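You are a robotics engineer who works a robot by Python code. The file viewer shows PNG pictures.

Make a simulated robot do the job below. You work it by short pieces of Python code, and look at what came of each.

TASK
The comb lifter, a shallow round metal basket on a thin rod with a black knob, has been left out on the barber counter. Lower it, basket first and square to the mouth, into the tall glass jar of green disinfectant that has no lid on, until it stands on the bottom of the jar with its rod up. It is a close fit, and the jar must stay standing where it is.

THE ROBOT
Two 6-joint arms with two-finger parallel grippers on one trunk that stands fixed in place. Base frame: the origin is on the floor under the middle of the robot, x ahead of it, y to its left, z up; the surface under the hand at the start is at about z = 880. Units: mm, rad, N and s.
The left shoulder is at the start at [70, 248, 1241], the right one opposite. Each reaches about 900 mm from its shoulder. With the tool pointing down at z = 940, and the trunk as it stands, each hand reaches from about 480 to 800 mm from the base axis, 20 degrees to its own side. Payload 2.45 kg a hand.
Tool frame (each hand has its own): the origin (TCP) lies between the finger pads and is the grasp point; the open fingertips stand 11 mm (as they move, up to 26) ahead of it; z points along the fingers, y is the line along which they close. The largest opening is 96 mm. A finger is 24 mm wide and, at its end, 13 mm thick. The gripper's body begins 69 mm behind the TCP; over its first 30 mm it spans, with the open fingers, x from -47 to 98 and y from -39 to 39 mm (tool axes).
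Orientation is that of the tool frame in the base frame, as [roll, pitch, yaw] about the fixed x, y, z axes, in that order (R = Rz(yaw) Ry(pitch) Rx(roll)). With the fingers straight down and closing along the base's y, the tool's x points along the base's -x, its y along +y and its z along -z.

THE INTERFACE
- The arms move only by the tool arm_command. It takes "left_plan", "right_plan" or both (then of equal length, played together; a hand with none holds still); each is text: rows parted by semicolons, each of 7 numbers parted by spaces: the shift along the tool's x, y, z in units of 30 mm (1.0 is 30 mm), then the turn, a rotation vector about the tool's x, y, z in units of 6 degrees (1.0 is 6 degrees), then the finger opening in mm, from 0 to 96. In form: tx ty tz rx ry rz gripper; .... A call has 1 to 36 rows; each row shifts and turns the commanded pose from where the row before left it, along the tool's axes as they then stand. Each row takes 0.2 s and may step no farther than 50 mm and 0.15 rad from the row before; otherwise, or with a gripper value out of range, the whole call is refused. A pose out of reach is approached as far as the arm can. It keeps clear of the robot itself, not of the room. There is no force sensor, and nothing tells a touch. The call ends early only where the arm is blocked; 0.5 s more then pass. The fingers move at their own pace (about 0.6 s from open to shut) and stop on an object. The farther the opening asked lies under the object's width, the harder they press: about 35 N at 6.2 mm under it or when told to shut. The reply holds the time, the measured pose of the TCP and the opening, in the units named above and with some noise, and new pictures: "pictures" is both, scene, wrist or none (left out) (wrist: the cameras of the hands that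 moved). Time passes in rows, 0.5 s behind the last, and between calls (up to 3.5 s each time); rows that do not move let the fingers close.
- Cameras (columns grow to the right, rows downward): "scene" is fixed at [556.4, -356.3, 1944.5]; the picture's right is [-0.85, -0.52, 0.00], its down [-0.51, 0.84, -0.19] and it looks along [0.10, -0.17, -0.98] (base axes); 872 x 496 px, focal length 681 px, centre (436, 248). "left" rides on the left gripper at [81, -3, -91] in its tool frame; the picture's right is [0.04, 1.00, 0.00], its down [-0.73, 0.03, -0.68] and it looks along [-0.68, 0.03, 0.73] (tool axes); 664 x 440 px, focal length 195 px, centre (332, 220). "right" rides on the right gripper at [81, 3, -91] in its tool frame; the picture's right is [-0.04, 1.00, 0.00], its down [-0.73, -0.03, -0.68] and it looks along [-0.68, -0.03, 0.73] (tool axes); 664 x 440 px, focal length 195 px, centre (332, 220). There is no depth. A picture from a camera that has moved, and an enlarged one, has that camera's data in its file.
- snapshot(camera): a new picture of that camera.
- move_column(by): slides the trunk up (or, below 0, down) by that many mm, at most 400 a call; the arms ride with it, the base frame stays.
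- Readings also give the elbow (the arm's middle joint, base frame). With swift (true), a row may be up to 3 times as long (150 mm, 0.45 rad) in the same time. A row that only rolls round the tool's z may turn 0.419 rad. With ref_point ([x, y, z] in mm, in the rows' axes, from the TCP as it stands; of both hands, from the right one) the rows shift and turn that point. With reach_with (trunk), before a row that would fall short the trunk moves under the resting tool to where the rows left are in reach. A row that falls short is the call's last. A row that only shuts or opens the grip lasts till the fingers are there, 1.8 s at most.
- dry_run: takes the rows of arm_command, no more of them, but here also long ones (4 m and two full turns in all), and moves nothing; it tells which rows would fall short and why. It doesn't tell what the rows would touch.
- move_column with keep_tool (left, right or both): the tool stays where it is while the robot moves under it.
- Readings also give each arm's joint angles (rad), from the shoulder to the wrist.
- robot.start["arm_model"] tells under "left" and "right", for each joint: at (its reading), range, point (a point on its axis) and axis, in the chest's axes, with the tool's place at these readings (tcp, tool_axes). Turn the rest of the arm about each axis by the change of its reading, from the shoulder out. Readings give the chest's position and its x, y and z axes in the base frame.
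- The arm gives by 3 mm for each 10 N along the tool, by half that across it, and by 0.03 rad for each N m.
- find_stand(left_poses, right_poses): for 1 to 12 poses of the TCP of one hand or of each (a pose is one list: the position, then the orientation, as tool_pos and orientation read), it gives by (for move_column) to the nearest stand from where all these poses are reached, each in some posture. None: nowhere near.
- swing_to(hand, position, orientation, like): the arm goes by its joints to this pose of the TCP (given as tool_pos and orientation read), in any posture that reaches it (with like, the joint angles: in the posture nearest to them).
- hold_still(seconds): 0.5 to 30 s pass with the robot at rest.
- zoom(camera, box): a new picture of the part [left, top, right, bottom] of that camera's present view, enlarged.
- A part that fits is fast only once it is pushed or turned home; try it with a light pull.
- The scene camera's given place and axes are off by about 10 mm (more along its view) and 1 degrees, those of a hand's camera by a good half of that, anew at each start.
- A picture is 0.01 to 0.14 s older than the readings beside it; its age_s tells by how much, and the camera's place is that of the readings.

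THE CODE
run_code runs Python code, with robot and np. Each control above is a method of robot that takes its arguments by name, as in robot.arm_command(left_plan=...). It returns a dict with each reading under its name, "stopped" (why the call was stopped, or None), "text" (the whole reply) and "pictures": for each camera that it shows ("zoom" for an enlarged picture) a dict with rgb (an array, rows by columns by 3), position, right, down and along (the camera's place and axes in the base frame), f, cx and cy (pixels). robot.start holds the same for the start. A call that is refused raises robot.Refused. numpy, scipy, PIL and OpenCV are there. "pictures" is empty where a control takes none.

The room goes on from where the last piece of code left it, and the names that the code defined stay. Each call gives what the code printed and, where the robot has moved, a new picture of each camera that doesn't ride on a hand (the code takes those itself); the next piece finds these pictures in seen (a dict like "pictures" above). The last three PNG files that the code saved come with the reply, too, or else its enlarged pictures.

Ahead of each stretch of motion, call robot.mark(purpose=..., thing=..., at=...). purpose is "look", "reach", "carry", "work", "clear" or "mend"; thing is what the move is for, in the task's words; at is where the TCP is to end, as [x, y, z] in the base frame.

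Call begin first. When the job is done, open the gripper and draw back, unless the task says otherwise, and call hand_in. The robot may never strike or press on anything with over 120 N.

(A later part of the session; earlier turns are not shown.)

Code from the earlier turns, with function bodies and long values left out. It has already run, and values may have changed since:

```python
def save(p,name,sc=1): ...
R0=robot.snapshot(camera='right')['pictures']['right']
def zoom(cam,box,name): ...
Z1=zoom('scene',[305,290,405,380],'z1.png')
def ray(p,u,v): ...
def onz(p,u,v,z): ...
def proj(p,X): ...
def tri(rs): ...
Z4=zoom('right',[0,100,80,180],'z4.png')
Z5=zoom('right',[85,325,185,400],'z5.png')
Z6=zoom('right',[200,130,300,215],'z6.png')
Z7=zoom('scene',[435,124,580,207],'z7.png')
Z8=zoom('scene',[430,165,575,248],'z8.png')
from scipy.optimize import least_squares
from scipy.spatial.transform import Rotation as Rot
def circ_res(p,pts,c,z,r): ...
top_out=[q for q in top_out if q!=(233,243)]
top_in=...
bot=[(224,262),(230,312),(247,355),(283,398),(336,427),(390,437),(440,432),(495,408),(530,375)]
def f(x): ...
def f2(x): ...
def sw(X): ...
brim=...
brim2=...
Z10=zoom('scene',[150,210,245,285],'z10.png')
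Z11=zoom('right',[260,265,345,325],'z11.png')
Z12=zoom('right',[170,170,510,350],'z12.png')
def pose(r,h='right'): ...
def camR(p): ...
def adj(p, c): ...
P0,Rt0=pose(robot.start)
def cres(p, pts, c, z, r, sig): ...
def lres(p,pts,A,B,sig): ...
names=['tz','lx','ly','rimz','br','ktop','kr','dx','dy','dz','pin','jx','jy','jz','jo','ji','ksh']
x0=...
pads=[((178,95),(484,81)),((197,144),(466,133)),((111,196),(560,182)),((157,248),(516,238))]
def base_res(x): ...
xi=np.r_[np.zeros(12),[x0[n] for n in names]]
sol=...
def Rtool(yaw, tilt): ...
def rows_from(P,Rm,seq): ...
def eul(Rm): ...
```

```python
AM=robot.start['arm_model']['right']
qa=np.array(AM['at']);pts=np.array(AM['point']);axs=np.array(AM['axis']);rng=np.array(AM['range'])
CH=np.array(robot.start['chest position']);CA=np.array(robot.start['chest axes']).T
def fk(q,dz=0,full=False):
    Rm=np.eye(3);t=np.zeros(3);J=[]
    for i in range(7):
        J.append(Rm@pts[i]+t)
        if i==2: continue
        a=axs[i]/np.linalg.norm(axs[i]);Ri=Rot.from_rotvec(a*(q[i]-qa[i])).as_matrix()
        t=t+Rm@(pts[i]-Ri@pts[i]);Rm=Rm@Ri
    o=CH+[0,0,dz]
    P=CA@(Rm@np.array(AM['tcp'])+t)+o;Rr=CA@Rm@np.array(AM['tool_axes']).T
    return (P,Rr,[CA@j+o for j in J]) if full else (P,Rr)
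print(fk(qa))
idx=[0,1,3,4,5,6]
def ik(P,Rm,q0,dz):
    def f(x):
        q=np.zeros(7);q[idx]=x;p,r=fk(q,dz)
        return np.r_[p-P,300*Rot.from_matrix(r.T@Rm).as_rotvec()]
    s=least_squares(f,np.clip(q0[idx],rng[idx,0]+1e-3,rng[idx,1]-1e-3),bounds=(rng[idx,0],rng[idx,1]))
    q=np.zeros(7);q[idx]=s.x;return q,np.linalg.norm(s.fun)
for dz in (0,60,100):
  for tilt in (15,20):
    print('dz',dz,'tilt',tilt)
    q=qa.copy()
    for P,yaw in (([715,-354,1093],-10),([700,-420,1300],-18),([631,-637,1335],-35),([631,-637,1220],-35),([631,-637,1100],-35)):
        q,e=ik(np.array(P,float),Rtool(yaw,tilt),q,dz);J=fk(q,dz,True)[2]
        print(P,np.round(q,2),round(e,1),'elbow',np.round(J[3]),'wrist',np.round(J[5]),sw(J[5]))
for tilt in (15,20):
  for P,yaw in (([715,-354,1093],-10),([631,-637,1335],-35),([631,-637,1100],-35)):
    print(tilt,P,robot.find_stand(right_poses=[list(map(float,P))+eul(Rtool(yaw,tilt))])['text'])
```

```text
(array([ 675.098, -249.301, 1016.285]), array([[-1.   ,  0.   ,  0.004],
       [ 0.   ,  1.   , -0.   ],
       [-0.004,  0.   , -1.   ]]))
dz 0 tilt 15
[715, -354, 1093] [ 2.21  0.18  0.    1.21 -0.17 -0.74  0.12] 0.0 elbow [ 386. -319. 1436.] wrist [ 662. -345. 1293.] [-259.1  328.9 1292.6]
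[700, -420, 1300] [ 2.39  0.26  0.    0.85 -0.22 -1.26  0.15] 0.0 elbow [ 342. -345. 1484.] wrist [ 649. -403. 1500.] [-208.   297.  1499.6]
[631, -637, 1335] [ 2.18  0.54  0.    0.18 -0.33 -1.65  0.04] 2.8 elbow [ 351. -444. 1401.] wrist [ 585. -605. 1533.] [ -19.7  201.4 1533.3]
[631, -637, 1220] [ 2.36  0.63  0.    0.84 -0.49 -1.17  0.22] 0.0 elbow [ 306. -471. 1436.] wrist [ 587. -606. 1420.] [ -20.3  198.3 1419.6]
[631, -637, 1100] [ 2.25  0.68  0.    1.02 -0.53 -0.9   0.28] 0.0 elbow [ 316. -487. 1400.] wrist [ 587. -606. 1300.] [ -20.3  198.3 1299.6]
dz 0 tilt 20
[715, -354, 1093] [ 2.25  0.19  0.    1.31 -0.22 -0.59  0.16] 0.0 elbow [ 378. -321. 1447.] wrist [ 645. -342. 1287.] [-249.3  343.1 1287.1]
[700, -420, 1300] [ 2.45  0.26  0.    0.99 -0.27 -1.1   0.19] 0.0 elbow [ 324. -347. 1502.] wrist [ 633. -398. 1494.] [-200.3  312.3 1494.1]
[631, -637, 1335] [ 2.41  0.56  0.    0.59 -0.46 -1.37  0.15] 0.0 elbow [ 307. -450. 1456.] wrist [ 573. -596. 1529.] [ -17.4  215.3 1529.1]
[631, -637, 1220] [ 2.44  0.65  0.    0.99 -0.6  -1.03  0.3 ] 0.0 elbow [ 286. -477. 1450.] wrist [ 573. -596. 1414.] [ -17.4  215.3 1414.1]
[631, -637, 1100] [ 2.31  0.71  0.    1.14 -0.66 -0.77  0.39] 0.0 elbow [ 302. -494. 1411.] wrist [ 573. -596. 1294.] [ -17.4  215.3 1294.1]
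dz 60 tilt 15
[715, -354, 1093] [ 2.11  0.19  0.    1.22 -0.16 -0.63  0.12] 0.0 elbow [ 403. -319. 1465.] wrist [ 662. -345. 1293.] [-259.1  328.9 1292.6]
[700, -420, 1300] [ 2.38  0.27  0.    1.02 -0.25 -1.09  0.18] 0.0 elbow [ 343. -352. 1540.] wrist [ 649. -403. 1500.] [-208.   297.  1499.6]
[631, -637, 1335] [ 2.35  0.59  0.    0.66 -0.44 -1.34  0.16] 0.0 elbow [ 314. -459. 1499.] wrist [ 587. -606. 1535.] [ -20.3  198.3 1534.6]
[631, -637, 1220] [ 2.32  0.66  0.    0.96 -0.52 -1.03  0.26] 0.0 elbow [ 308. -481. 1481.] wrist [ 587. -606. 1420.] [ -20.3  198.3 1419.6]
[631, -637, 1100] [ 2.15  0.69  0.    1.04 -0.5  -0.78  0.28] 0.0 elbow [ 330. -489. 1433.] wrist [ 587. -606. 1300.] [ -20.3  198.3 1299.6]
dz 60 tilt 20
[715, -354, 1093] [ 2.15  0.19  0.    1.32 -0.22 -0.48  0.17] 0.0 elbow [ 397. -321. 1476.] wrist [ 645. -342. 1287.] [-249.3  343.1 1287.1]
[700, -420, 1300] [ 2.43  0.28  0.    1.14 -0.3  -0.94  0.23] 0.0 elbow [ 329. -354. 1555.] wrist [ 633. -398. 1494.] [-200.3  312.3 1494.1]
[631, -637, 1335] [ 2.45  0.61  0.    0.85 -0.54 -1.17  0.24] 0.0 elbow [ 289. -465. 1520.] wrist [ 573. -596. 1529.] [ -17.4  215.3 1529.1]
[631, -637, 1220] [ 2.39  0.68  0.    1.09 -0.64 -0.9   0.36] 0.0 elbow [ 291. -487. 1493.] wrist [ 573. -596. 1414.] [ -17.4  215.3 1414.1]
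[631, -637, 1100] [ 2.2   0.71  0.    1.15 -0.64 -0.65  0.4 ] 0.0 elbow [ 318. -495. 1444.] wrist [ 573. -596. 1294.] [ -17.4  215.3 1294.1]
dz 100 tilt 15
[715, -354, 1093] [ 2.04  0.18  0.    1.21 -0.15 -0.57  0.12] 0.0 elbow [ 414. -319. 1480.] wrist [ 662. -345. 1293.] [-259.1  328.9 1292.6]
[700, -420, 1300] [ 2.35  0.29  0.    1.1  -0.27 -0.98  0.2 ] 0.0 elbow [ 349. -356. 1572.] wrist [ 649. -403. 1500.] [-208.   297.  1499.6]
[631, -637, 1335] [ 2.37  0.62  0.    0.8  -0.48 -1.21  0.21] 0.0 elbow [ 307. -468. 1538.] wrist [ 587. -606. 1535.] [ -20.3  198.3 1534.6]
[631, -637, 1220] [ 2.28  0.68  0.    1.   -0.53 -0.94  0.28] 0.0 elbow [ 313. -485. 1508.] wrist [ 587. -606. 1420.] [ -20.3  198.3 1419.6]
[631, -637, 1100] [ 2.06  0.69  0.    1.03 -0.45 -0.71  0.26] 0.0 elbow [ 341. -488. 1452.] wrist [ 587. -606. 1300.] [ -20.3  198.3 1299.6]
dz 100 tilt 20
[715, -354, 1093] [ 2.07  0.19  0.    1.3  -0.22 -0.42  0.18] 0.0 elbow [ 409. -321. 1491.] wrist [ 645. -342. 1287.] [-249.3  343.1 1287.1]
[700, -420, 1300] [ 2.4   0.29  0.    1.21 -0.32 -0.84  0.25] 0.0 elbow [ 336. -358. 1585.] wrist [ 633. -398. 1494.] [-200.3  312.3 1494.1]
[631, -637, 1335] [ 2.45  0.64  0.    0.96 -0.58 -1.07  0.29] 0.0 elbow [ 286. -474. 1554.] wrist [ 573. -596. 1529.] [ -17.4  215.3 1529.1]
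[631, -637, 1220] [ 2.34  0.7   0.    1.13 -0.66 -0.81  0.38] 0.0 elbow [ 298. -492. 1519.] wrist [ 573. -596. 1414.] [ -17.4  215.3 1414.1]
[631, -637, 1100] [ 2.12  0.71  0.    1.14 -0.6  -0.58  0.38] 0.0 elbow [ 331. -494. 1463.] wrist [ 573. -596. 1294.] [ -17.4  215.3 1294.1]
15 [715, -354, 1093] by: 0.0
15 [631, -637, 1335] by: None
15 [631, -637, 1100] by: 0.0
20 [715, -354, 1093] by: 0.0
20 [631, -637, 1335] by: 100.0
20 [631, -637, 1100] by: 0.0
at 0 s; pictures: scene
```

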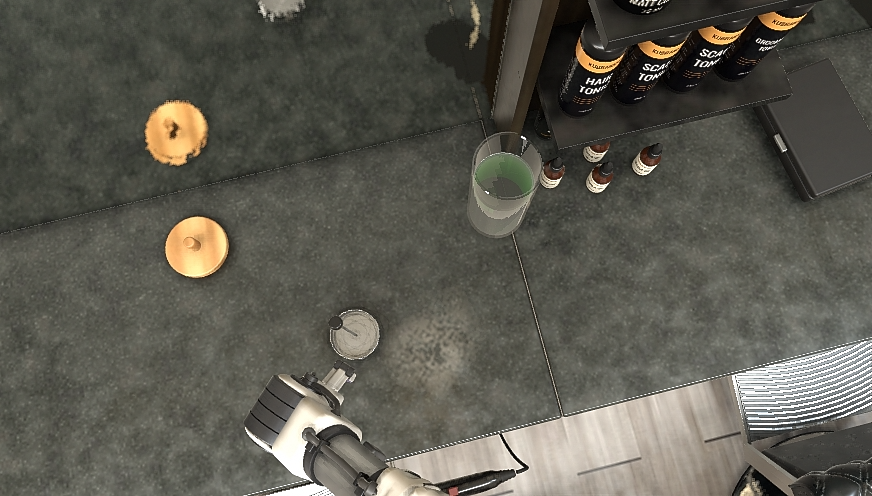

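```python
from scipy.spatial.transform import Slerp
TILT=18
K=np.array([717.6,-354.0,1081.0]);Rg=Rtool(-12,TILT)
Pg=K-12*Rg[:,2];Ppre=K-58*Rg[:,2]
robot.mark(purpose='reach',thing='comb lifter knob',at=Pg.round().tolist())
r=robot.move_column(by=105);print(r['text'])
hold=[robot.snapshot(camera='right') for i in range(4)]
for h in hold: print({k:h[k] for k in h if k.startswith('right_tool') or k.startswith('right_or')})
R1=hold[0]['pictures']['right'];save(R1,'r1.png',2)
```

```text
time: 1.9
left_tool_pos: [680.1, 248.9, 1164.4]
left_orientation: [-3.14, -0.002, -3.138]
left_opening: 96.1
left_joint angles: [2.155, 0.0, 0.0, 1.196, 0.002, -0.956, -0.002]
left_elbow: [400.2, 246.4, 1530.0]
right_tool_pos: [679.9, -248.2, 1115.9]
right_orientation: [3.141, -0.003, 3.14]
right_opening: 96.2
right_joint angles: [2.077, 0.0, 0.0, 1.197, 0.0, -0.878, 0.0]
right_elbow: [410.9, -248.5, 1500.3]
trunk travel left (down, up): [-830.0, 10.0]
chest position: [8.0, -0.6, 1345.6]
chest axes: [[1.0, 0.0, -0.0055], [0.0, 1.0, 0.0001], [0.0055, -0.0001, 1.0]]
{}
{}
{}
{}
r1.png {'position': [599.5, -246.3, 1206.2], 'right': [0.04, 0.999, -0.002], 'down': [0.735, -0.028, 0.677], 'along': [0.677, -0.028, -0.736], 'f': 195.1, 'cx': 332.0, 'cy': 220.0, 'age_s': 0.054, 'rgb': (440, 664, 3)}
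at 2 s; pictures: scene, r1.png
```

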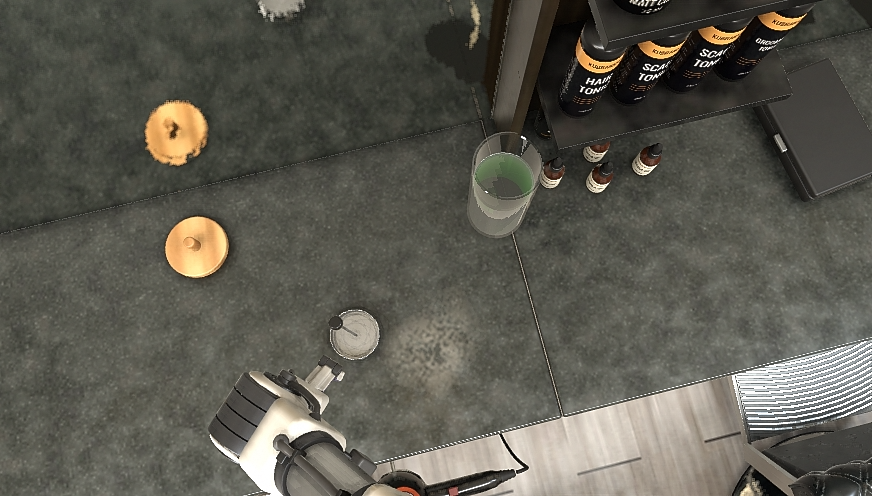

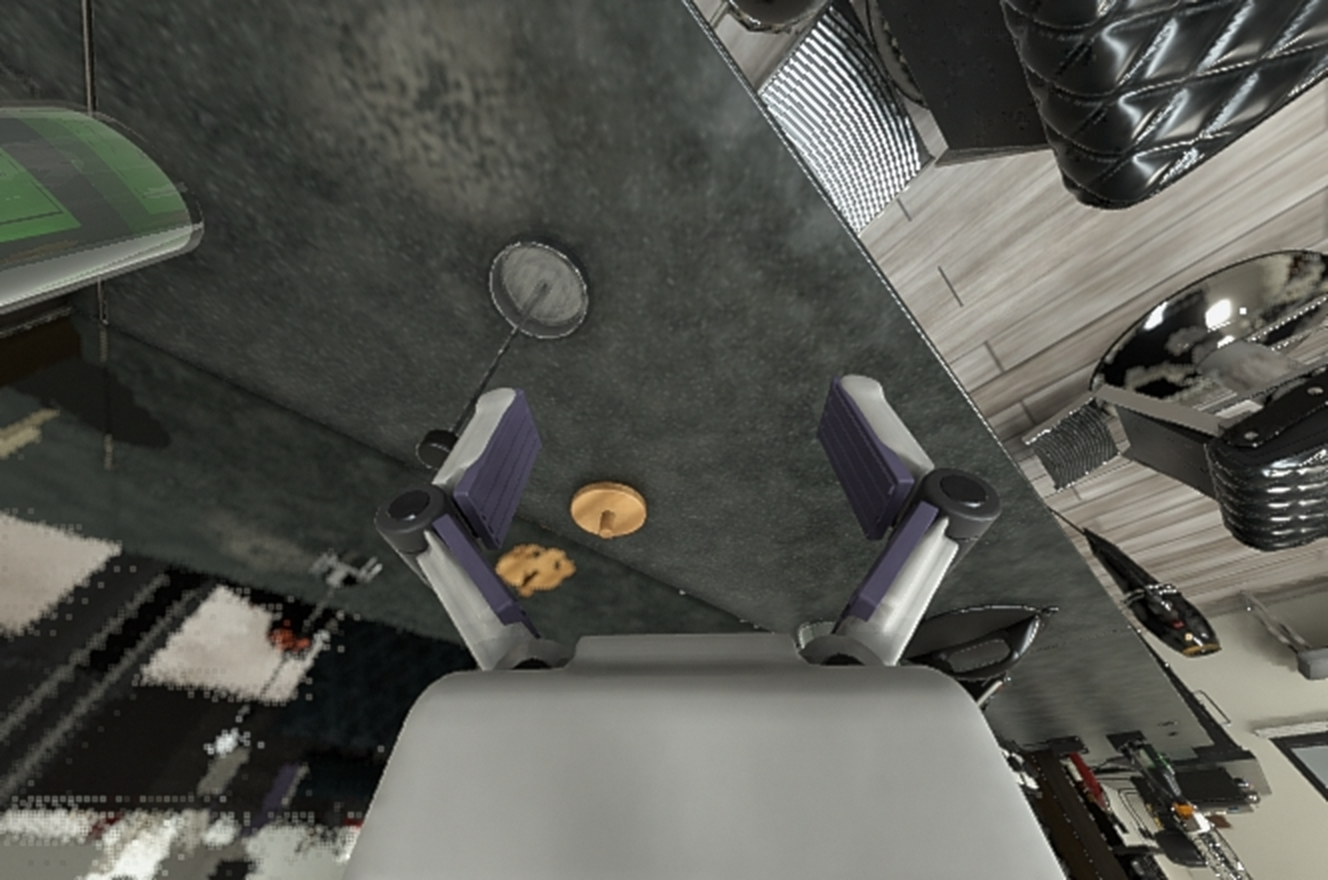

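```python
print(hold[0].keys(), hold[0]['text'])
print([np.round(h['pictures']['right']['position'],2) for h in hold])
Z13=zoom('right',[0,45,150,155],'z13.png')
Z14=zoom('right',[210,105,320,178],'z14.png')
Z15=zoom('right',[190,205,335,280],'z15.png')
```

```text
dict_keys(['stopped', 'text', 'taken', 'pictures']) taken
[array([ 599.5, -246.3, 1206.2]), array([ 599.5, -246.3, 1206.2]), array([ 599.5, -246.3, 1206.2]), array([ 599.5, -246.3, 1206.2])]
z13.png {'position': [599.5, -246.3, 1206.2], 'right': [0.04, 0.999, -0.002], 'down': [0.735, -0.028, 0.677], 'along': [0.677, -0.028, -0.736], 'f': 780.3, 'cx': 1328.0, 'cy': 700.0, 'age_s': 0.054, 'rgb': (440, 664, 3)}
z14.png {'position': [599.5, -246.3, 1206.2], 'right': [0.04, 0.999, -0.002], 'down': [0.735, -0.028, 0.677], 'along': [0.677, -0.028, -0.736], 'f': 1175.8, 'cx': 735.8, 'cy': 693.2, 'age_s': 0.054, 'rgb': (440, 664, 3)}
z15.png {'position': [599.5, -246.3, 1206.2], 'right': [0.04, 0.999, -0.002], 'down': [0.735, -0.028, 0.677], 'along': [0.677, -0.028, -0.736], 'f': 893.3, 'cx': 650.3, 'cy': 117.0, 'age_s': 0.054, 'rgb': (440, 664, 3)}
at 2 s; pictures: z13.png, z14.png, z15.png
```

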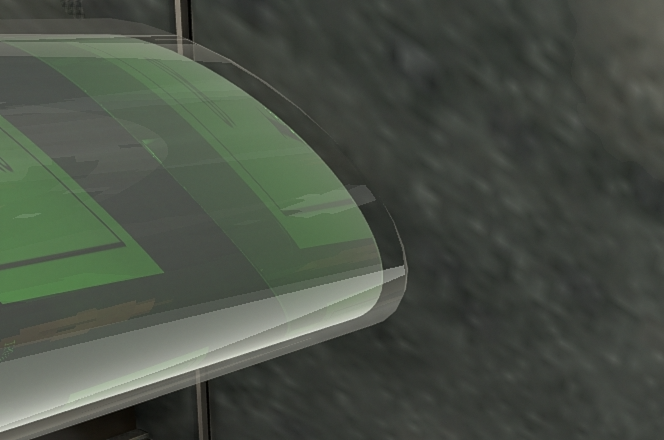

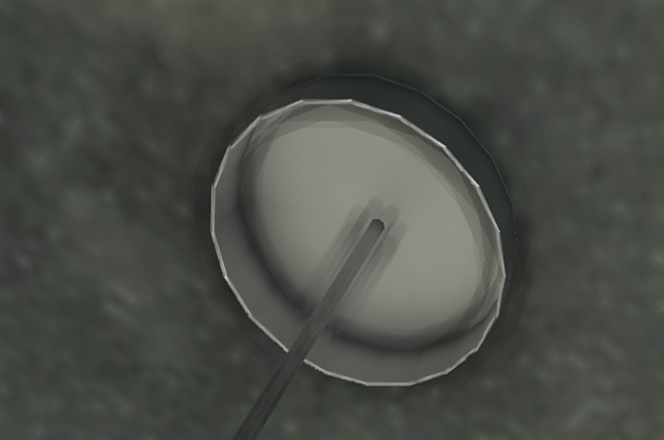

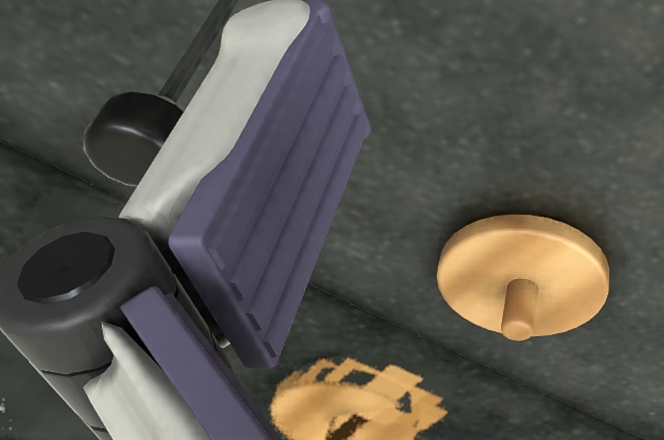

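```python
brim3=[(301,100),(352,100),(401,116),(445,146),(479,187),(500,232),(506,276),(499,317),(478,350),(447,374),(409,385),(366,384),(324,372),(249,316),(225,277),(212,233),(212,188),(228,147),(259,117)]
foot3=[(230,60),(265,83),(300,110),(335,143),(365,183),(390,220),(403,248),(407,272),(402,300),(385,319)]
def res2(x):
    r=base_res(x);ch=x[6:12];g=dict(zip(names,x[12:12+len(names)]));H=lambda p:adj(p,ch)
    l=[g['lx'],g['ly']];d=[g['dx'],g['dy']];j=[g['jx'],g['jy']]
    r+=cres(H(Z14),brim3,l,g['rimz'],g['br'],5)+list((proj(H(Z14),[*l,g['tz']+2])-[377,225])/4)
    r+=list((proj(H(Z15),[*d,g['dz']])-[523,290])/4)+list((proj(H(Z15),[*d,g['pin']])-[517,329])/4)
    r+=cres(H(Z13),foot3,j,g['tz'],g['jo'],5)
    return r
XS=np.r_[1,1,1,.002,.002,.002,1,1,1,.002,.002,.002,np.ones(len(names))]
sol=least_squares(res2,sol.x,x_scale=XS)
print(sol.x[:6],sol.x[6:12]);G=dict(zip(names,np.round(sol.x[12:],1).tolist()));print(G);print(np.round(sol.fun,1))
def smooth(n):
    s=np.arange(1,n+1)/n; return s*s*(3-2*s)
K=np.array([G['lx'],G['ly'],(G['ktop']+G['ksh'])/2]);Ppre=K-58*Rg[:,2];print(K,Ppre)
```

```text
[  0.808  -1.916 -10.046   0.01   -0.013   0.005] [-4.116  4.714  1.391  0.018 -0.003  0.005]
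{'tz': 874.3, 'lx': 719.4, 'ly': -355.6, 'rimz': 896.0, 'br': 38.7, 'ktop': 1087.2, 'kr': 9.5, 'dx': 1016.2, 'dy': -342.1, 'dz': 889.0, 'pin': 917.9, 'jx': 634.8, 'jy': -645.3, 'jz': 1100.4, 'jo': 46.8, 'ji': 43.3, 'ksh': 1073.7}
[ 0.1 -0.3 -0.8  0.8 -1.1  0.4 -1.2  1.3  0.3  2.6 -0.4  0.8 -1.9 -0.4 -0.3 -0.4  0.4  0.4 -0.1  0.1  0.3 -0.3  0.7 -0.4 -0.9 -0.1 -0.1  0.1  0.5 -0.1 -0.
  0.1  0.2  0.4  0.   0.4 -0.3 -0.6 -0.4 -0.9 -1.1  0.3  0.6  0.4  1.   0.2 -0.4 -0.2  0.2 -0.2  0.5  0.  -0.2 -0.5 -0.5 -0.4 -0.5  0.1  0.8 -0.5  0.4 -3.7
  0.3  2.5  2.9  1.2 -2.9  0.3  0.7 -0.9  0.3 -0.1  0.2  0.3 -0.  -0.1 -0.2 -0.3 -0.9 -1.  -0.9  0.8  1.5  0.2  0.1 -0.5  0.1  0.3 -0.1  0.1 -0.1 -0.  -0.5
 -0.3 -0.2  0.2  0.4  1.6  1.  -1.2 -0.9 -1.2  0.6  0.6 -0.1  0.4  0.5  0.  -0.4 -0.1  0.1 -0.1 -0.4 -0.3 -0.1  0.6 -0.2 -0.4 -0.9  0.1 -0.7 -0.2  0.7 -0.8
  0.  -0.3 -2.1  2.3 -0.8  0.1  0.4  0.6  0.7  0.7  0.9  0.7  0.6  0.2  0.2 -0.   0.   0.1 -0.1 -0.4 -0.3 -0.2 -0.3 -0.2  0.2  0.6  0.2  0.4 -0.2  0.5  0.6
  0.3  0.3  0.2  0.1  0.5  0.2 -0.1 -0.   0.  -0.2]
[ 719.4  -355.6  1080.45] [ 701.869 -351.874 1135.611]
at 2 s; pictures: none, as the robot has not moved
```

```python
cmdP=np.array([680.0,-248.0,1116.5]);cmdR=np.diag([-1.,1,-1]);cmdG=96
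def line(Pa,Ra,ga,Pb,Rb,gb,n,prof=None):
    sl=Slerp([0,1],Rot.from_matrix([Ra,Rb]));ss=smooth(n) if prof is None else prof
    return [(Pa+(Pb-Pa)*s,sl(min(1,s)).as_matrix(),ga+(gb-ga)*s) for s in ss]
def play(seq,pictures='both',**k):
    global cmdP,cmdR,cmdG
    r=robot.arm_command(right_plan=rows_from(cmdP,cmdR,seq),pictures=pictures,**k)
    cmdP,cmdR,cmdG=seq[-1]
    P,Rm=pose(r)
    print('stopped',r['stopped'],'t',r['time'],'P',P,'err',np.round(P-cmdP,1),'rot err',np.round(Rot.from_matrix(Rm@cmdR.T).as_rotvec(),4),'open',r['right_opening'],'q',r['right_joint angles'],'chest',r['chest position'])
    return r
K=np.array([718.7,-355.0,1080.6]);Ppre=K-58*Rg[:,2]
seq=line(cmdP,cmdR,96,Ppre,Rg,50,7)
seq=[(P+[0,0,8*np.sin(np.pi*s)],Rm,g) for (P,Rm,g),s in zip(seq,smooth(7))]
r2=play(seq)
R2=r2['pictures']['right'];save(R2,'r2.png',2)
Z16=zoom('right',[270,50,400,136],'z16.png')
Z17=zoom('right',[260,125,410,225],'z17.png')
```

```text
stopped None t 4.3 P [ 698.  -350.7 1138.5] err [-3.2  0.6  2.7] rot err [0.004 0.    0.006] open 49.6 q [2.192, 0.199, 0.0, 1.396, -0.258, -0.482, 0.236] chest [6.9, 0.0, 1345.0]
r2.png {'position': [597.0, -327.6, 1199.2], 'right': [0.24, 0.971, 0.016], 'down': [0.473, -0.131, 0.871], 'along': [0.848, -0.202, -0.49], 'f': 195.1, 'cx': 332.0, 'cy': 220.0, 'age_s': 0.024, 'rgb': (440, 664, 3)}
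z16.png {'position': [597.0, -327.6, 1199.2], 'right': [0.24, 0.971, 0.016], 'down': [0.473, -0.131, 0.871], 'along': [0.848, -0.202, -0.49], 'f': 996.4, 'cx': 316.7, 'cy': 868.7, 'age_s': 0.024, 'rgb': (440, 664, 3)}
z17.png {'position': [597.0, -327.6, 1199.2], 'right': [0.24, 0.971, 0.016], 'down': [0.473, -0.131, 0.871], 'along': [0.848, -0.202, -0.49], 'f': 858.3, 'cx': 318.8, 'cy': 418.0, 'age_s': 0.024, 'rgb': (440, 664, 3)}
at 4 s; pictures: scene, r2.png, z16.png, z17.png
```

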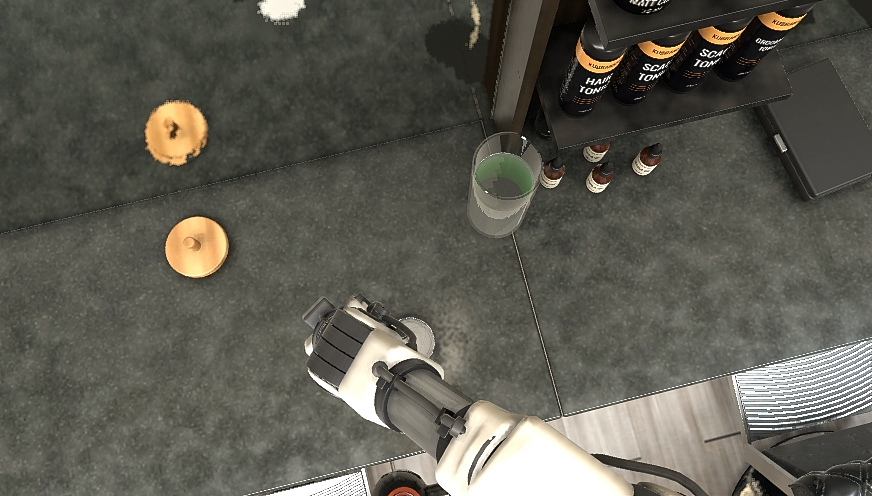

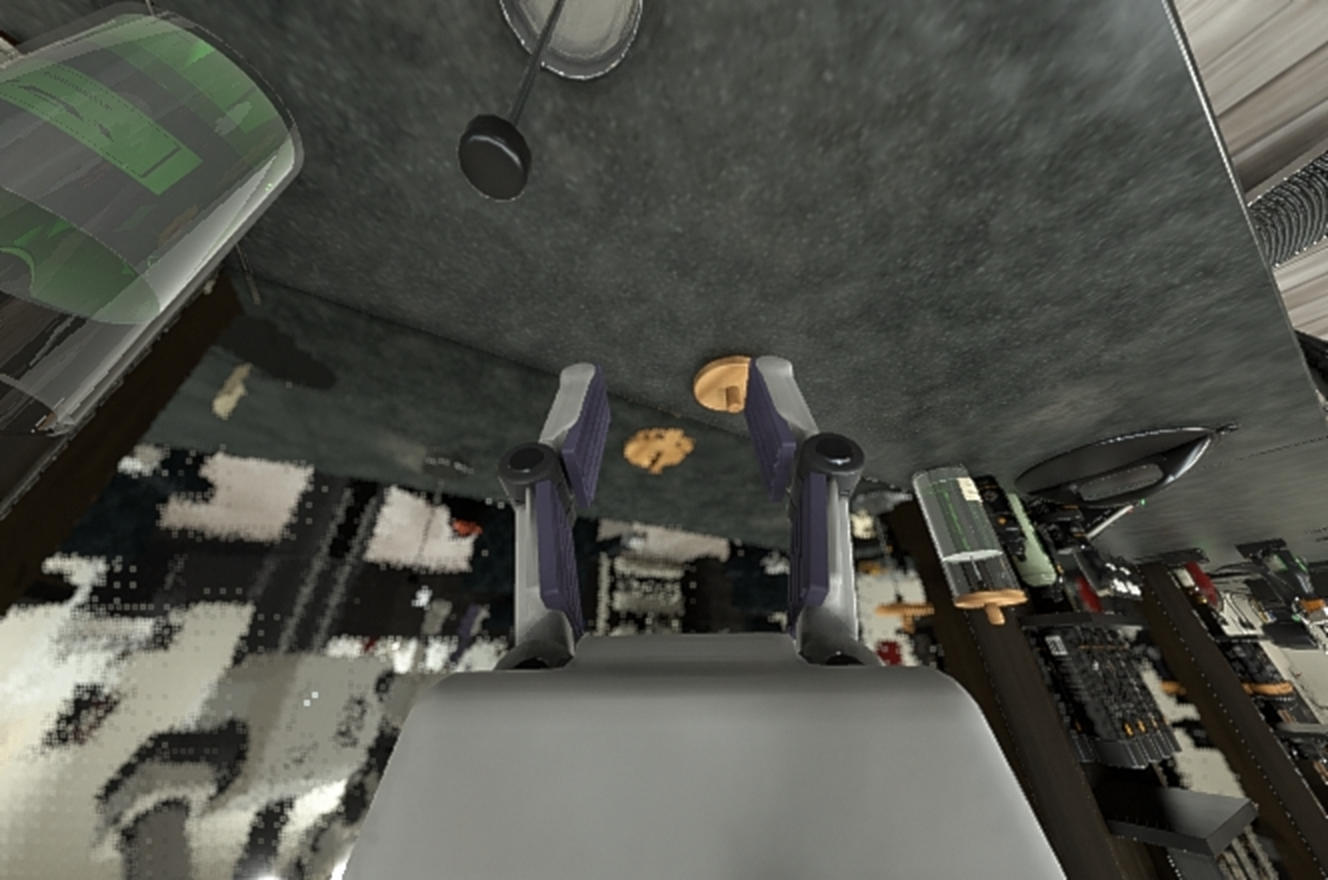

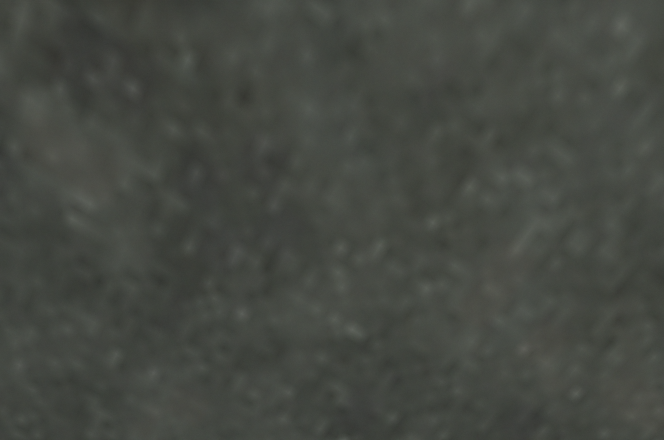

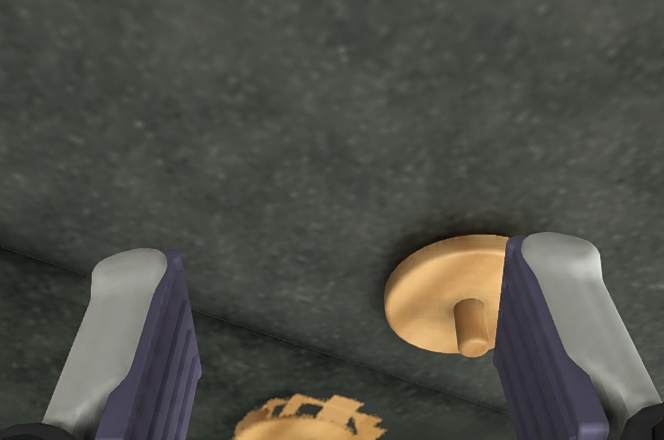

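```python
Z18=zoom('scene',[340,290,485,373],'z18.png')
Z19=zoom('right',[200,0,360,106],'z19.png')
R2b=robot.snapshot(camera='right')['pictures']['right'];save(R2b,'r2b.png',2)
print(r2['text'])
cs,ch=sol.x[:6],sol.x[6:12]
print(onz(adj(R2,ch),247,80,1085),onz(adj(seen['scene'],cs),412,340,896))
```

```text
z18.png {'position': [556.4, -356.3, 1944.5], 'right': [-0.854, -0.521, 0.0], 'down': [-0.511, 0.837, -0.194], 'along': [0.101, -0.166, -0.981], 'f': 4071.8, 'cx': 576.4, 'cy': -251.0, 'age_s': 0.038, 'rgb': (496, 872, 3)}
z19.png {'position': [597.0, -327.6, 1199.2], 'right': [0.24, 0.971, 0.016], 'down': [0.473, -0.131, 0.871], 'along': [0.848, -0.202, -0.49], 'f': 809.6, 'cx': 547.8, 'cy': 913.0, 'age_s': 0.024, 'rgb': (440, 664, 3)}
r2b.png {'position': [597.0, -327.6, 1199.2], 'right': [0.24, 0.971, 0.016], 'down': [0.473, -0.131, 0.871], 'along': [0.848, -0.202, -0.49], 'f': 195.1, 'cx': 332.0, 'cy': 220.0, 'age_s': 0.024, 'rgb': (440, 664, 3)}
time: 4.3
left_tool_pos: [680.5, 247.5, 1165.0]
left_orientation: [-3.14, -0.002, -3.14]
left_opening: 96.1
left_joint angles: [2.155, 0.0, 0.0, 1.194, 0.002, -0.958, -0.002]
left_elbow: [402.3, 248.1, 1527.4]
right_tool_pos: [698.0, -350.7, 1138.5]
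right_orientation: [3.138, 0.313, 2.937]
right_opening: 49.6
right_joint angles: [2.192, 0.199, 0.0, 1.396, -0.258, -0.482, 0.236]
right_elbow: [388.9, -321.9, 1532.4]
right joints allow a turn about the tool's z of: [2.793, -3.142]
trunk travel left (down, up): [-830.0, 10.0]
chest position: [6.9, 0.0, 1345.0]
chest axes: [[1.0, 0.0, -0.0049], [0.0, 1.0, 0.0005], [0.0049, -0.0005, 1.0]]
[ 639.071 -386.865 1085.   ] [ 639.044 -394.274  896.   ]
at 4 s; pictures: z18.png, z19.png, r2b.png
```

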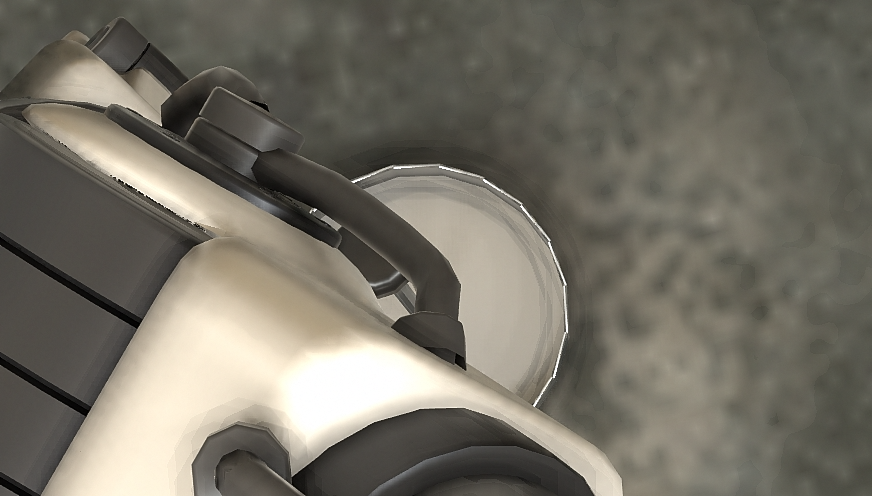

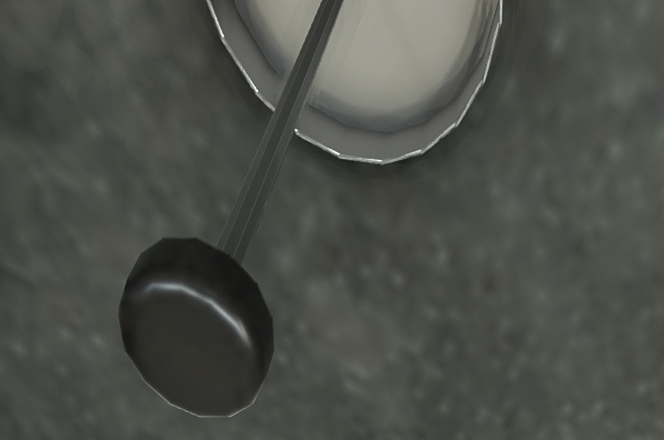

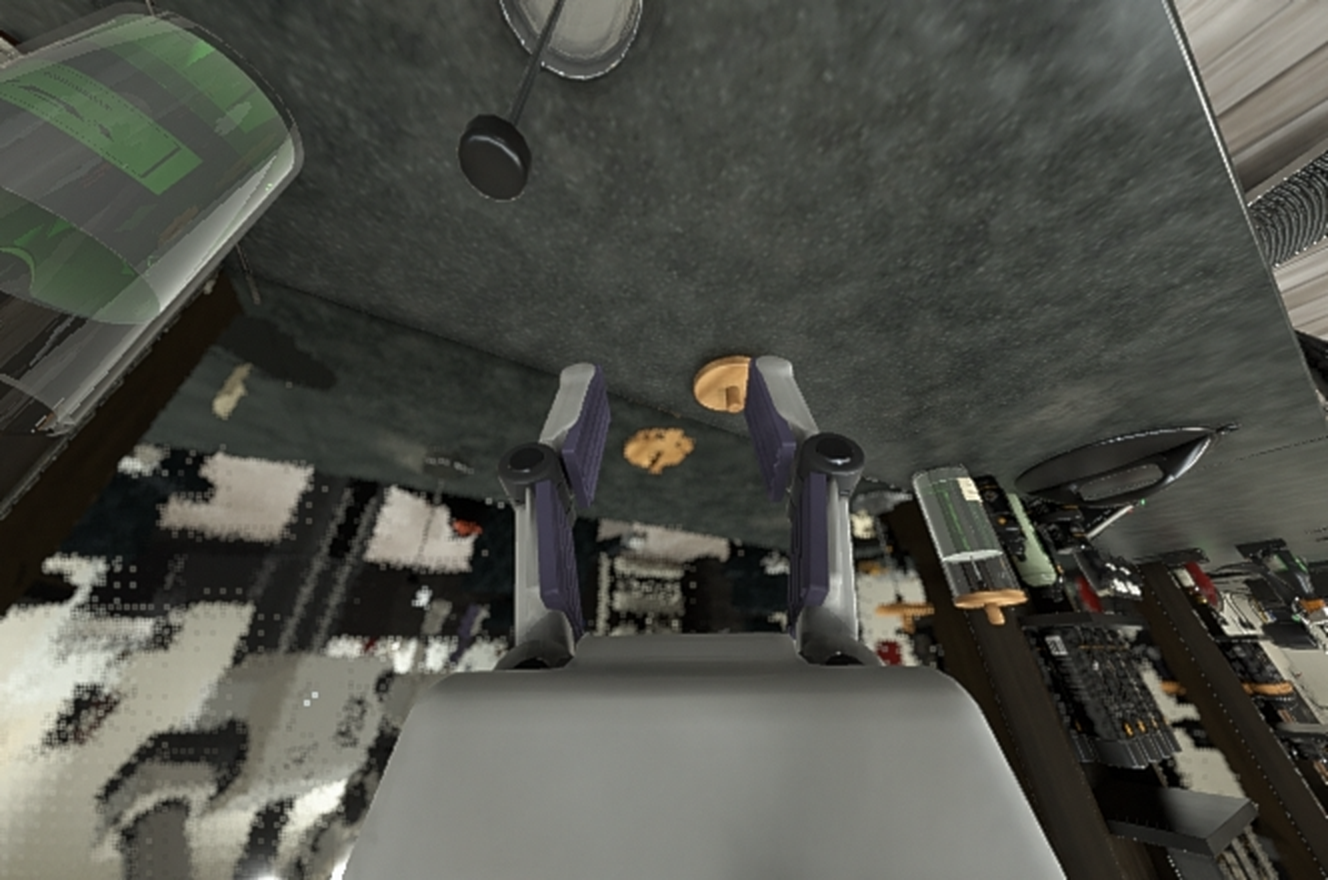

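```python
Z20=zoom('right',[0,0,170,113],'z20.png')
Z21=zoom('right',[0,110,170,223],'z21.png')
Z22=zoom('scene',[435,124,580,207],'z22.png')
print(np.abs(Z22['rgb'].astype(int)-Z7['rgb']).mean())
```

```text
z20.png {'position': [597.0, -327.6, 1199.2], 'right': [0.24, 0.971, 0.016], 'down': [0.473, -0.131, 0.871], 'along': [0.848, -0.202, -0.49], 'f': 759.6, 'cx': 1292.7, 'cy': 856.6, 'age_s': 0.024, 'rgb': (440, 664, 3)}
z21.png {'position': [597.0, -327.6, 1199.2], 'right': [0.24, 0.971, 0.016], 'down': [0.473, -0.131, 0.871], 'along': [0.848, -0.202, -0.49], 'f': 759.6, 'cx': 1292.7, 'cy': 428.3, 'age_s': 0.024, 'rgb': (440, 664, 3)}
z22.png {'position': [556.4, -356.3, 1944.5], 'right': [-0.854, -0.521, 0.0], 'down': [-0.511, 0.837, -0.194], 'along': [0.101, -0.166, -0.981], 'f': 4071.8, 'cx': 8.7, 'cy': 741.0, 'age_s': 0.038, 'rgb': (496, 872, 3)}
3.171481176630167
at 4 s; pictures: z20.png, z21.png, z22.png
```

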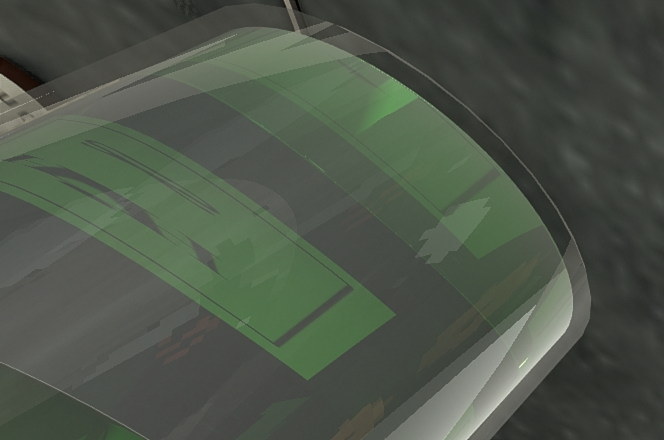

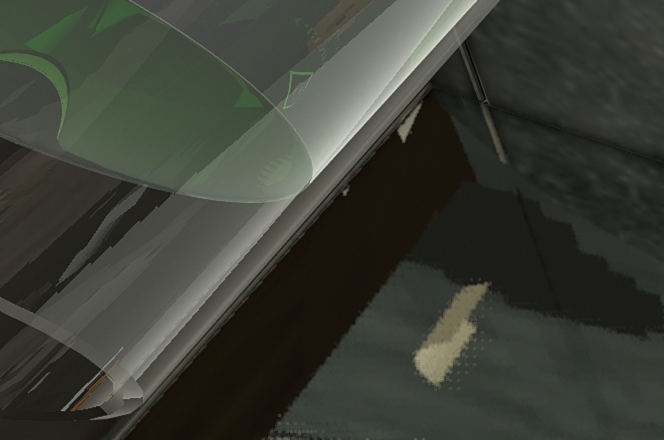

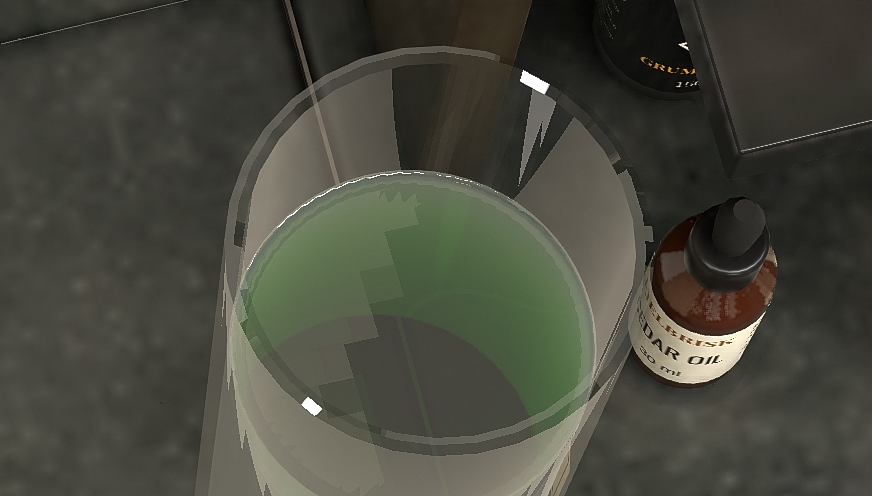

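```python
def ptres(p,X,q,sig): return list((proj(p,X)-q)/sig)
def cres(p,pts,c,z,r,sig):
    # smooth residual: radial miss on the circle's plane, scaled to pixels
    out=[]
    for q in pts:
        th=np.linspace(0,2*np.pi,721)[:-1]
        break
    C=np.stack([c[0]+r*np.cos(th),c[1]+r*np.sin(th),np.full_like(th,z)],1);U=proj(p,C)
    pts=np.asarray(pts,float);i=((U[None]-pts[:,None])**2).sum(2).argmin(1)
    t=U[(i+1)%720]-U[i-1];t/=np.linalg.norm(t,axis=1)[:,None];d=pts-U[i]
    return list((d[:,0]*t[:,1]-d[:,1]*t[:,0])/sig)
init=dict(G);init.update(mx=639,my=-390,fl=886,liq=1040)
NV=3
brim4=[(221,35),(257,93),(297,131),(339,155),(383,163),(423,151),(457,123),(485,79),(500,21)]
brim5=[(396,167),(440,164),(483,177),(522,203),(551,241),(565,285),(566,332),(554,376),(352,182)]
foot4=[(330,21),(380,46),(420,72),(470,112),(520,162),(560,212),(580,252),(590,300),(585,330)]
liq4=[(250,28),(290,33),(350,58),(420,100),(497,167),(540,222),(565,268),(573,305)]
rim4=[(0,298),(50,320),(95,347),(130,376),(143,398),(120,416),(60,419)]
extra=[]
def allres(x,nm,nv):
    cs,ch=x[:6],x[6:12];vv=x[12:12+6*nv].reshape(nv,6);g=dict(zip(nm,x[12+6*nv:]))
    S=lambda p:adj(p,cs);H=lambda p,k:adj(adj(p,ch),vv[k])
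    r=list(cs/np.array([7,7,12,.012,.012,.012]))+list(ch/np.array([3.5,3.5,5,.008,.008,.008]))+[(g['tz']-880)/4]
    r+=list((vv/np.array([.7,.7,.7,.0015,.0015,.0015])).ravel())
    l=[g['lx'],g['ly']];m=[g['mx'],g['my']];d=[g['dx'],g['dy']];j=[g['jx'],g['jy']]
    r+=cres(S(Z1),brim,l,g['rimz'],g['br'],2)+cres(H(Z6,0),brim2,l,g['rimz'],g['br'],3)+cres(H(Z14,1),brim3,l,g['rimz'],g['br'],3)
    r+=ptres(S(Z1),[*l,g['tz']+2],[444,250],2)+ptres(H(Z6,0),[*l,g['tz']+2],[350,221],3)+ptres(H(Z14,1),[*l,g['tz']+2],[377,225],3)
    r+=cres(H(Z6,0),[(285,63),(335,63),(440,110),(482,155),(505,205)],l,g['tz'],g['br'],4)
    r+=ptres(S(Z1),[*l,g['ktop']-7],[331,181],2)+[(g['kr']-np.linalg.norm(onz(S(Z1),291,181,g['ktop']-5)-onz(S(Z1),371,181,g['ktop']-5))/2)/.3]
    r+=lres(H(Z5,0),[(467,0),(405,108)],[*l,900],[*l,1080],6)
    r+=cres(H(Z5,0),[(230,174),(270,171),(325,174),(384,181),(432,192),(466,210)],l,g['ksh'],g['kr'],10)
    r+=cres(H(Z5,0),[(200,348),(260,355),(330,357)],l,g['ktop'],g['kr']-1.5,8)
    r+=ptres(S(Z10),[*d,g['dz']],[422,237],3)+ptres(H(Z11,0),[*d,g['dz']],[305,223],4)+ptres(H(Z15,1),[*d,g['dz']],[523,290],3)+ptres(H(Z17,2),[*d,g['dz']],[470,308],3)
    r+=ptres(S(Z10),[*d,g['pin']],[379,212],3)+ptres(H(Z11,0),[*d,g['pin']],[294,320],4)+ptres(H(Z15,1),[*d,g['pin']],[517,329],3)+ptres(H(Z17,2),[*d,g['pin']],[474,346],3)
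    r+=cres(S(Z7),top_out,j,g['jz'],g['jo'],3)+cres(S(Z7),top_in,j,g['jz'],g['ji'],3)+cres(S(Z8),bot,j,g['tz'],g['jo'],3)
    r+=cres(H(Z4,0),[(115,228),(105,262),(84,287),(108,195)],j,g['tz'],g['jo'],6)+cres(H(Z13,1),foot3,j,g['tz'],g['jo'],4)+cres(H(Z20,2),foot4,j,g['tz'],g['jo'],4)
    r+=cres(H(Z20,2),liq4,j,g['fl'],g['ji']-.5,4)+cres(H(Z21,2),rim4,j,g['jz'],g['jo'],4)
    r+=cres(H(Z19,2),brim4,m,g['rimz'],g['br'],3)+cres(S(Z18),brim5,m,g['rimz'],g['br'],2)
    r+=lres(H(Z19,2),[(332,0),(283,120),(231,254)],[*m,900],[*m,1080],3)
    r+=cres(H(Z19,2),[(145,380),(170,402),(200,416),(230,417),(252,402)],m,g['ktop']-1,g['kr']-.7,4)
    r+=cres(H(Z19,2),[(163,237),(194,237),(229,253),(257,284),(140,254)],m,g['ksh'],g['kr'],4)
    hz=adj(Z12,ch);Pn=np.array(Z12['position'])-Rt0@np.array([81,3,-91.]);pp=[]
    for k,(a,b) in enumerate(pads):
        Q=[]
        for q,yy in((a,-48),(b,48)):
            o,dd=ray(hz,*q);o=Rt0.T@(o-Pn);dd=Rt0.T@dd;Q.append(o+dd*(yy-o[1])/dd[1])
        r+=list((Q[0]-Q[1])[[0,2]]/1.2);pp.append((Q[0]+Q[1])/2)
    r+=[(pp[0][0]+pp[1][0])/2.5,(pp[2][0]+pp[3][0])/2.5,(pp[0][2]-11)/2,(pp[1][2]-11)/2]
    allres.pp=pp
    for e in extra: r+=e(S,H,g)
    return np.array(r)
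def solve(init,nv,cs,ch):
    nm=list(init);x=np.r_[cs,ch,np.zeros(6*nv),[init[n] for n in nm]]
    sc=np.r_[np.tile([1,1,1,.002,.002,.002],2+nv),np.ones(len(nm))]
    s=least_squares(lambda y:allres(x+y*sc,nm,nv),np.zeros(len(x)),jac=lambda y:np.stack([(allres(x+(y+e*.02)*sc,nm,nv)-allres(x+(y-e*.02)*sc,nm,nv))/.04 for e in np.eye(len(x))],1),max_nfev=15)
    X=x+s.x*sc;sd=np.sqrt(np.diag(np.linalg.inv(s.jac.T@s.jac)))
    g=dict(zip(nm,X[12+6*nv:].tolist()));allres(X,nm,nv)
    print('cs',X[:6],'ch',X[6:12]);print(X[12:12+6*nv].reshape(nv,6));print({n:(round(g[n],1),round(float(e),1)) for n,e in zip(nm,sd[12+6*nv:])});print('rms',np.sqrt(np.mean(s.fun**2)),'max',np.abs(s.fun).max(),np.abs(s.fun).argmax(),len(s.fun))
    return X[:6],X[6:12],X[12:12+6*nv].reshape(nv,6),g,s
cs,ch,vv,G,s=solve(init,3,cs,ch);print(np.array(allres.pp));print(np.round(s.fun,1))
```

```text
Traceback (most recent call last):
  File "code16", line 61, in <module>
    cs,ch,vv,G,s=solve(init,3,cs,ch);print(np.array(allres.pp));print(np.round(s.fun,1))
                 ~~~~~^^^^^^^^^^^^^^
  File "code16", line 57, in solve
    X=x+s.x*sc;sd=np.sqrt(np.diag(np.linalg.inv(s.jac.T@s.jac)))
                                  ~~~~~~~~~~~~~^^^^^^^^^^^^^^^
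numpy.linalg.LinAlgError: Singular matrix
at 4 s; pictures: none, as the robot has not moved
```

```python
init.pop('liq')
cs,ch,vv,G,s=solve(init,3,cs,ch);print(np.array(allres.pp));print(np.round(s.fun,1))
```

```text
cs [ 0.324 -0.791  0.383  0.009 -0.014  0.005] ch [-3.355  2.736  2.793  0.013 -0.006  0.003]
[[-0.482  0.76   0.181 -0.001 -0.001 -0.001]
 [ 0.559 -0.259 -0.221  0.     0.001  0.001]
 [-0.143 -0.4   -0.145  0.001 -0.     0.   ]]
{'tz': (877.1, 2.3), 'lx': (719.1, 1.3), 'ly': (-354.7, 0.7), 'rimz': (898.1, 2.2), 'br': (38.2, 0.3), 'ktop': (1086.2, 1.3), 'kr': (8.7, 0.2), 'dx': (1011.7, 3.0), 'dy': (-341.3, 1.5), 'dz': (893.1, 2.6), 'pin': (921.1, 2.4), 'jx': (635.2, 1.7), 'jy': (-640.6, 2.4), 'jz': (1102.1, 1.5), 'jo': (46.0, 0.4), 'ji': (42.6, 0.3), 'ksh': (1073.6, 1.4), 'mx': (640.9, 1.1), 'my': (-388.0, 0.9), 'fl': (883.1, 2.5)}
rms 0.5504733010221567 max 1.8153360450818046 100 242
[[  9.838   0.      9.424]
 [-12.839   0.     11.181]
 [ 15.186   0.    -36.9  ]
 [-11.135   0.    -33.023]]
[ 0.  -0.1  0.   0.7 -1.2  0.4 -1.   0.8  0.6  1.6 -0.8  0.4 -0.7 -0.7  1.1  0.3 -0.3 -0.4 -0.6  0.8 -0.4 -0.3  0.2  0.5  0.3 -0.2 -0.6 -0.2  0.4 -0.1  0.
 -0.4 -0.4 -0.5  0.4  0.3 -0.2  0.   0.2 -0.4  0.6 -0.5 -1.  -0.2 -0.2  0.   0.5 -0.1 -0.1  0.1  0.2  0.4  0.1  0.5 -0.2 -0.3 -0.1 -0.6 -0.9  0.3  0.2 -0.1
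  0.6 -0.  -0.5  0.2  0.3  0.2  0.3  0.4  0.2  0.2 -0.2  0.  -0.1  0.2  0.3  0.2 -0.1  0.   0.2  0.1 -0.   0.2 -0.3  0.1 -0.1  0.6  0.1  0.7  0.  -0.2 -0.5
 -0.5 -0.2  0.   0.9 -1.7 -0.6  0.1 -1.8  0.5  1.6  1.8  0.9 -1.3  0.5  0.8 -0.3  0.2 -0.2  0.5  0.5  0.2 -0.3 -0.3 -0.2  0.2 -0.1  0.  -0.4  0.4  0.6  0.1
  0.3 -0.9 -1.  -0.9  0.7  1.4  0.1  0.  -0.6 -0.1  0.1 -0.3  0.1 -0.1 -0.1 -0.4 -0.2 -0.1  0.3  0.4  1.7  1.1 -1.2 -0.9 -1.2  0.5  0.5 -0.2  0.1  0.4 -0.
 -0.3  0.1  0.3  0.1 -0.2 -0.2  0.1  0.5 -0.7 -0.   0.2  0.1 -0.  -0.1  0.5  0.1 -0.2 -0.1 -0.  -0.3  0.2  0.2  0.3  0.3  0.3 -0.2  0.1  0.4 -0.3 -0.3 -0.1
  0.5  0.3  0.   0.1 -0.3 -0.7  0.1 -0.3  0.   0.5  0.4  0.   0.2  0.5  0.3  0.6  0.2 -0.3 -0.1  0.  -0.3  0.2  0.7 -0.5 -0.4 -0.6 -0.5  0.2  0.5  0.2  0.9
  0.1 -0.3  0.1  0.8  1.   0.8 -0.  -0.8  0.2  1.   0.9  0.9 -0.8 -0.9 -0.2 -0.6 -0.6  0.3 -0.8 -0.5 -0.3 -1.2  1.6 -0.8  0.1]
at 4 s; pictures: none, as the robot has not moved
```

```python
def rebase(r):
    # take the measured pose (mean of the reading and the camera's place) as the current pose
    P,Rm=pose(r);return P,Rm
K=np.array([G['mx'],G['my'],(G['ktop']+G['ksh'])/2]);Rg=Rtool(-20,TILT)
Pg=K-12*Rg[:,2];Ppre=K-50*Rg[:,2]
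robot.mark(purpose='reach',thing='comb lifter knob',at=Pg.round().tolist())
cmdP=cmdP+np.array([-2.5,0.5,2.0]);cmdR=Rot.from_rotvec([.003,0,.004]).as_matrix()@cmdR
r3=play(line(cmdP,cmdR,50,Ppre,Rg,50,5))
R3=r3['pictures']['right'];save(R3,'r3.png',2)
Z23=zoom('right',[270,20,400,106],'z23.png')
Z24=zoom('right',[260,120,410,220],'z24.png')
print(proj(adj(Z24,ch),K),proj(adj(Z23,ch),[K[0],K[1],G['tz']+2]))
```

```text
stopped None t 5.8 P [ 626.5 -383.3 1126.5] err [ 0.2 -0.6 -1. ] rot err [-0.001  0.005  0.002] open 49.6 q [2.307, 0.309, 0.0, 1.691, -0.724, -0.354, 0.737] chest [6.6, -0.2, 1345.0]
r3.png {'position': [528.7, -345.5, 1188.9], 'right': [0.377, 0.926, 0.008], 'down': [0.453, -0.192, 0.871], 'along': [0.808, -0.324, -0.491], 'f': 195.1, 'cx': 332.0, 'cy': 220.0, 'age_s': 0.029, 'rgb': (440, 664, 3)}
z23.png {'position': [528.7, -345.5, 1188.9], 'right': [0.377, 0.926, 0.008], 'down': [0.453, -0.192, 0.871], 'along': [0.808, -0.324, -0.491], 'f': 996.4, 'cx': 316.7, 'cy': 1021.9, 'age_s': 0.029, 'rgb': (440, 664, 3)}
z24.png {'position': [528.7, -345.5, 1188.9], 'right': [0.377, 0.926, 0.008], 'down': [0.453, -0.192, 0.871], 'along': [0.808, -0.324, -0.491], 'f': 858.3, 'cx': 318.8, 'cy': 440.0, 'age_s': 0.029, 'rgb': (440, 664, 3)}
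[353.092 237.246] [334.75  205.127]
at 6 s; pictures: scene, r3.png, z23.png, z24.png
```

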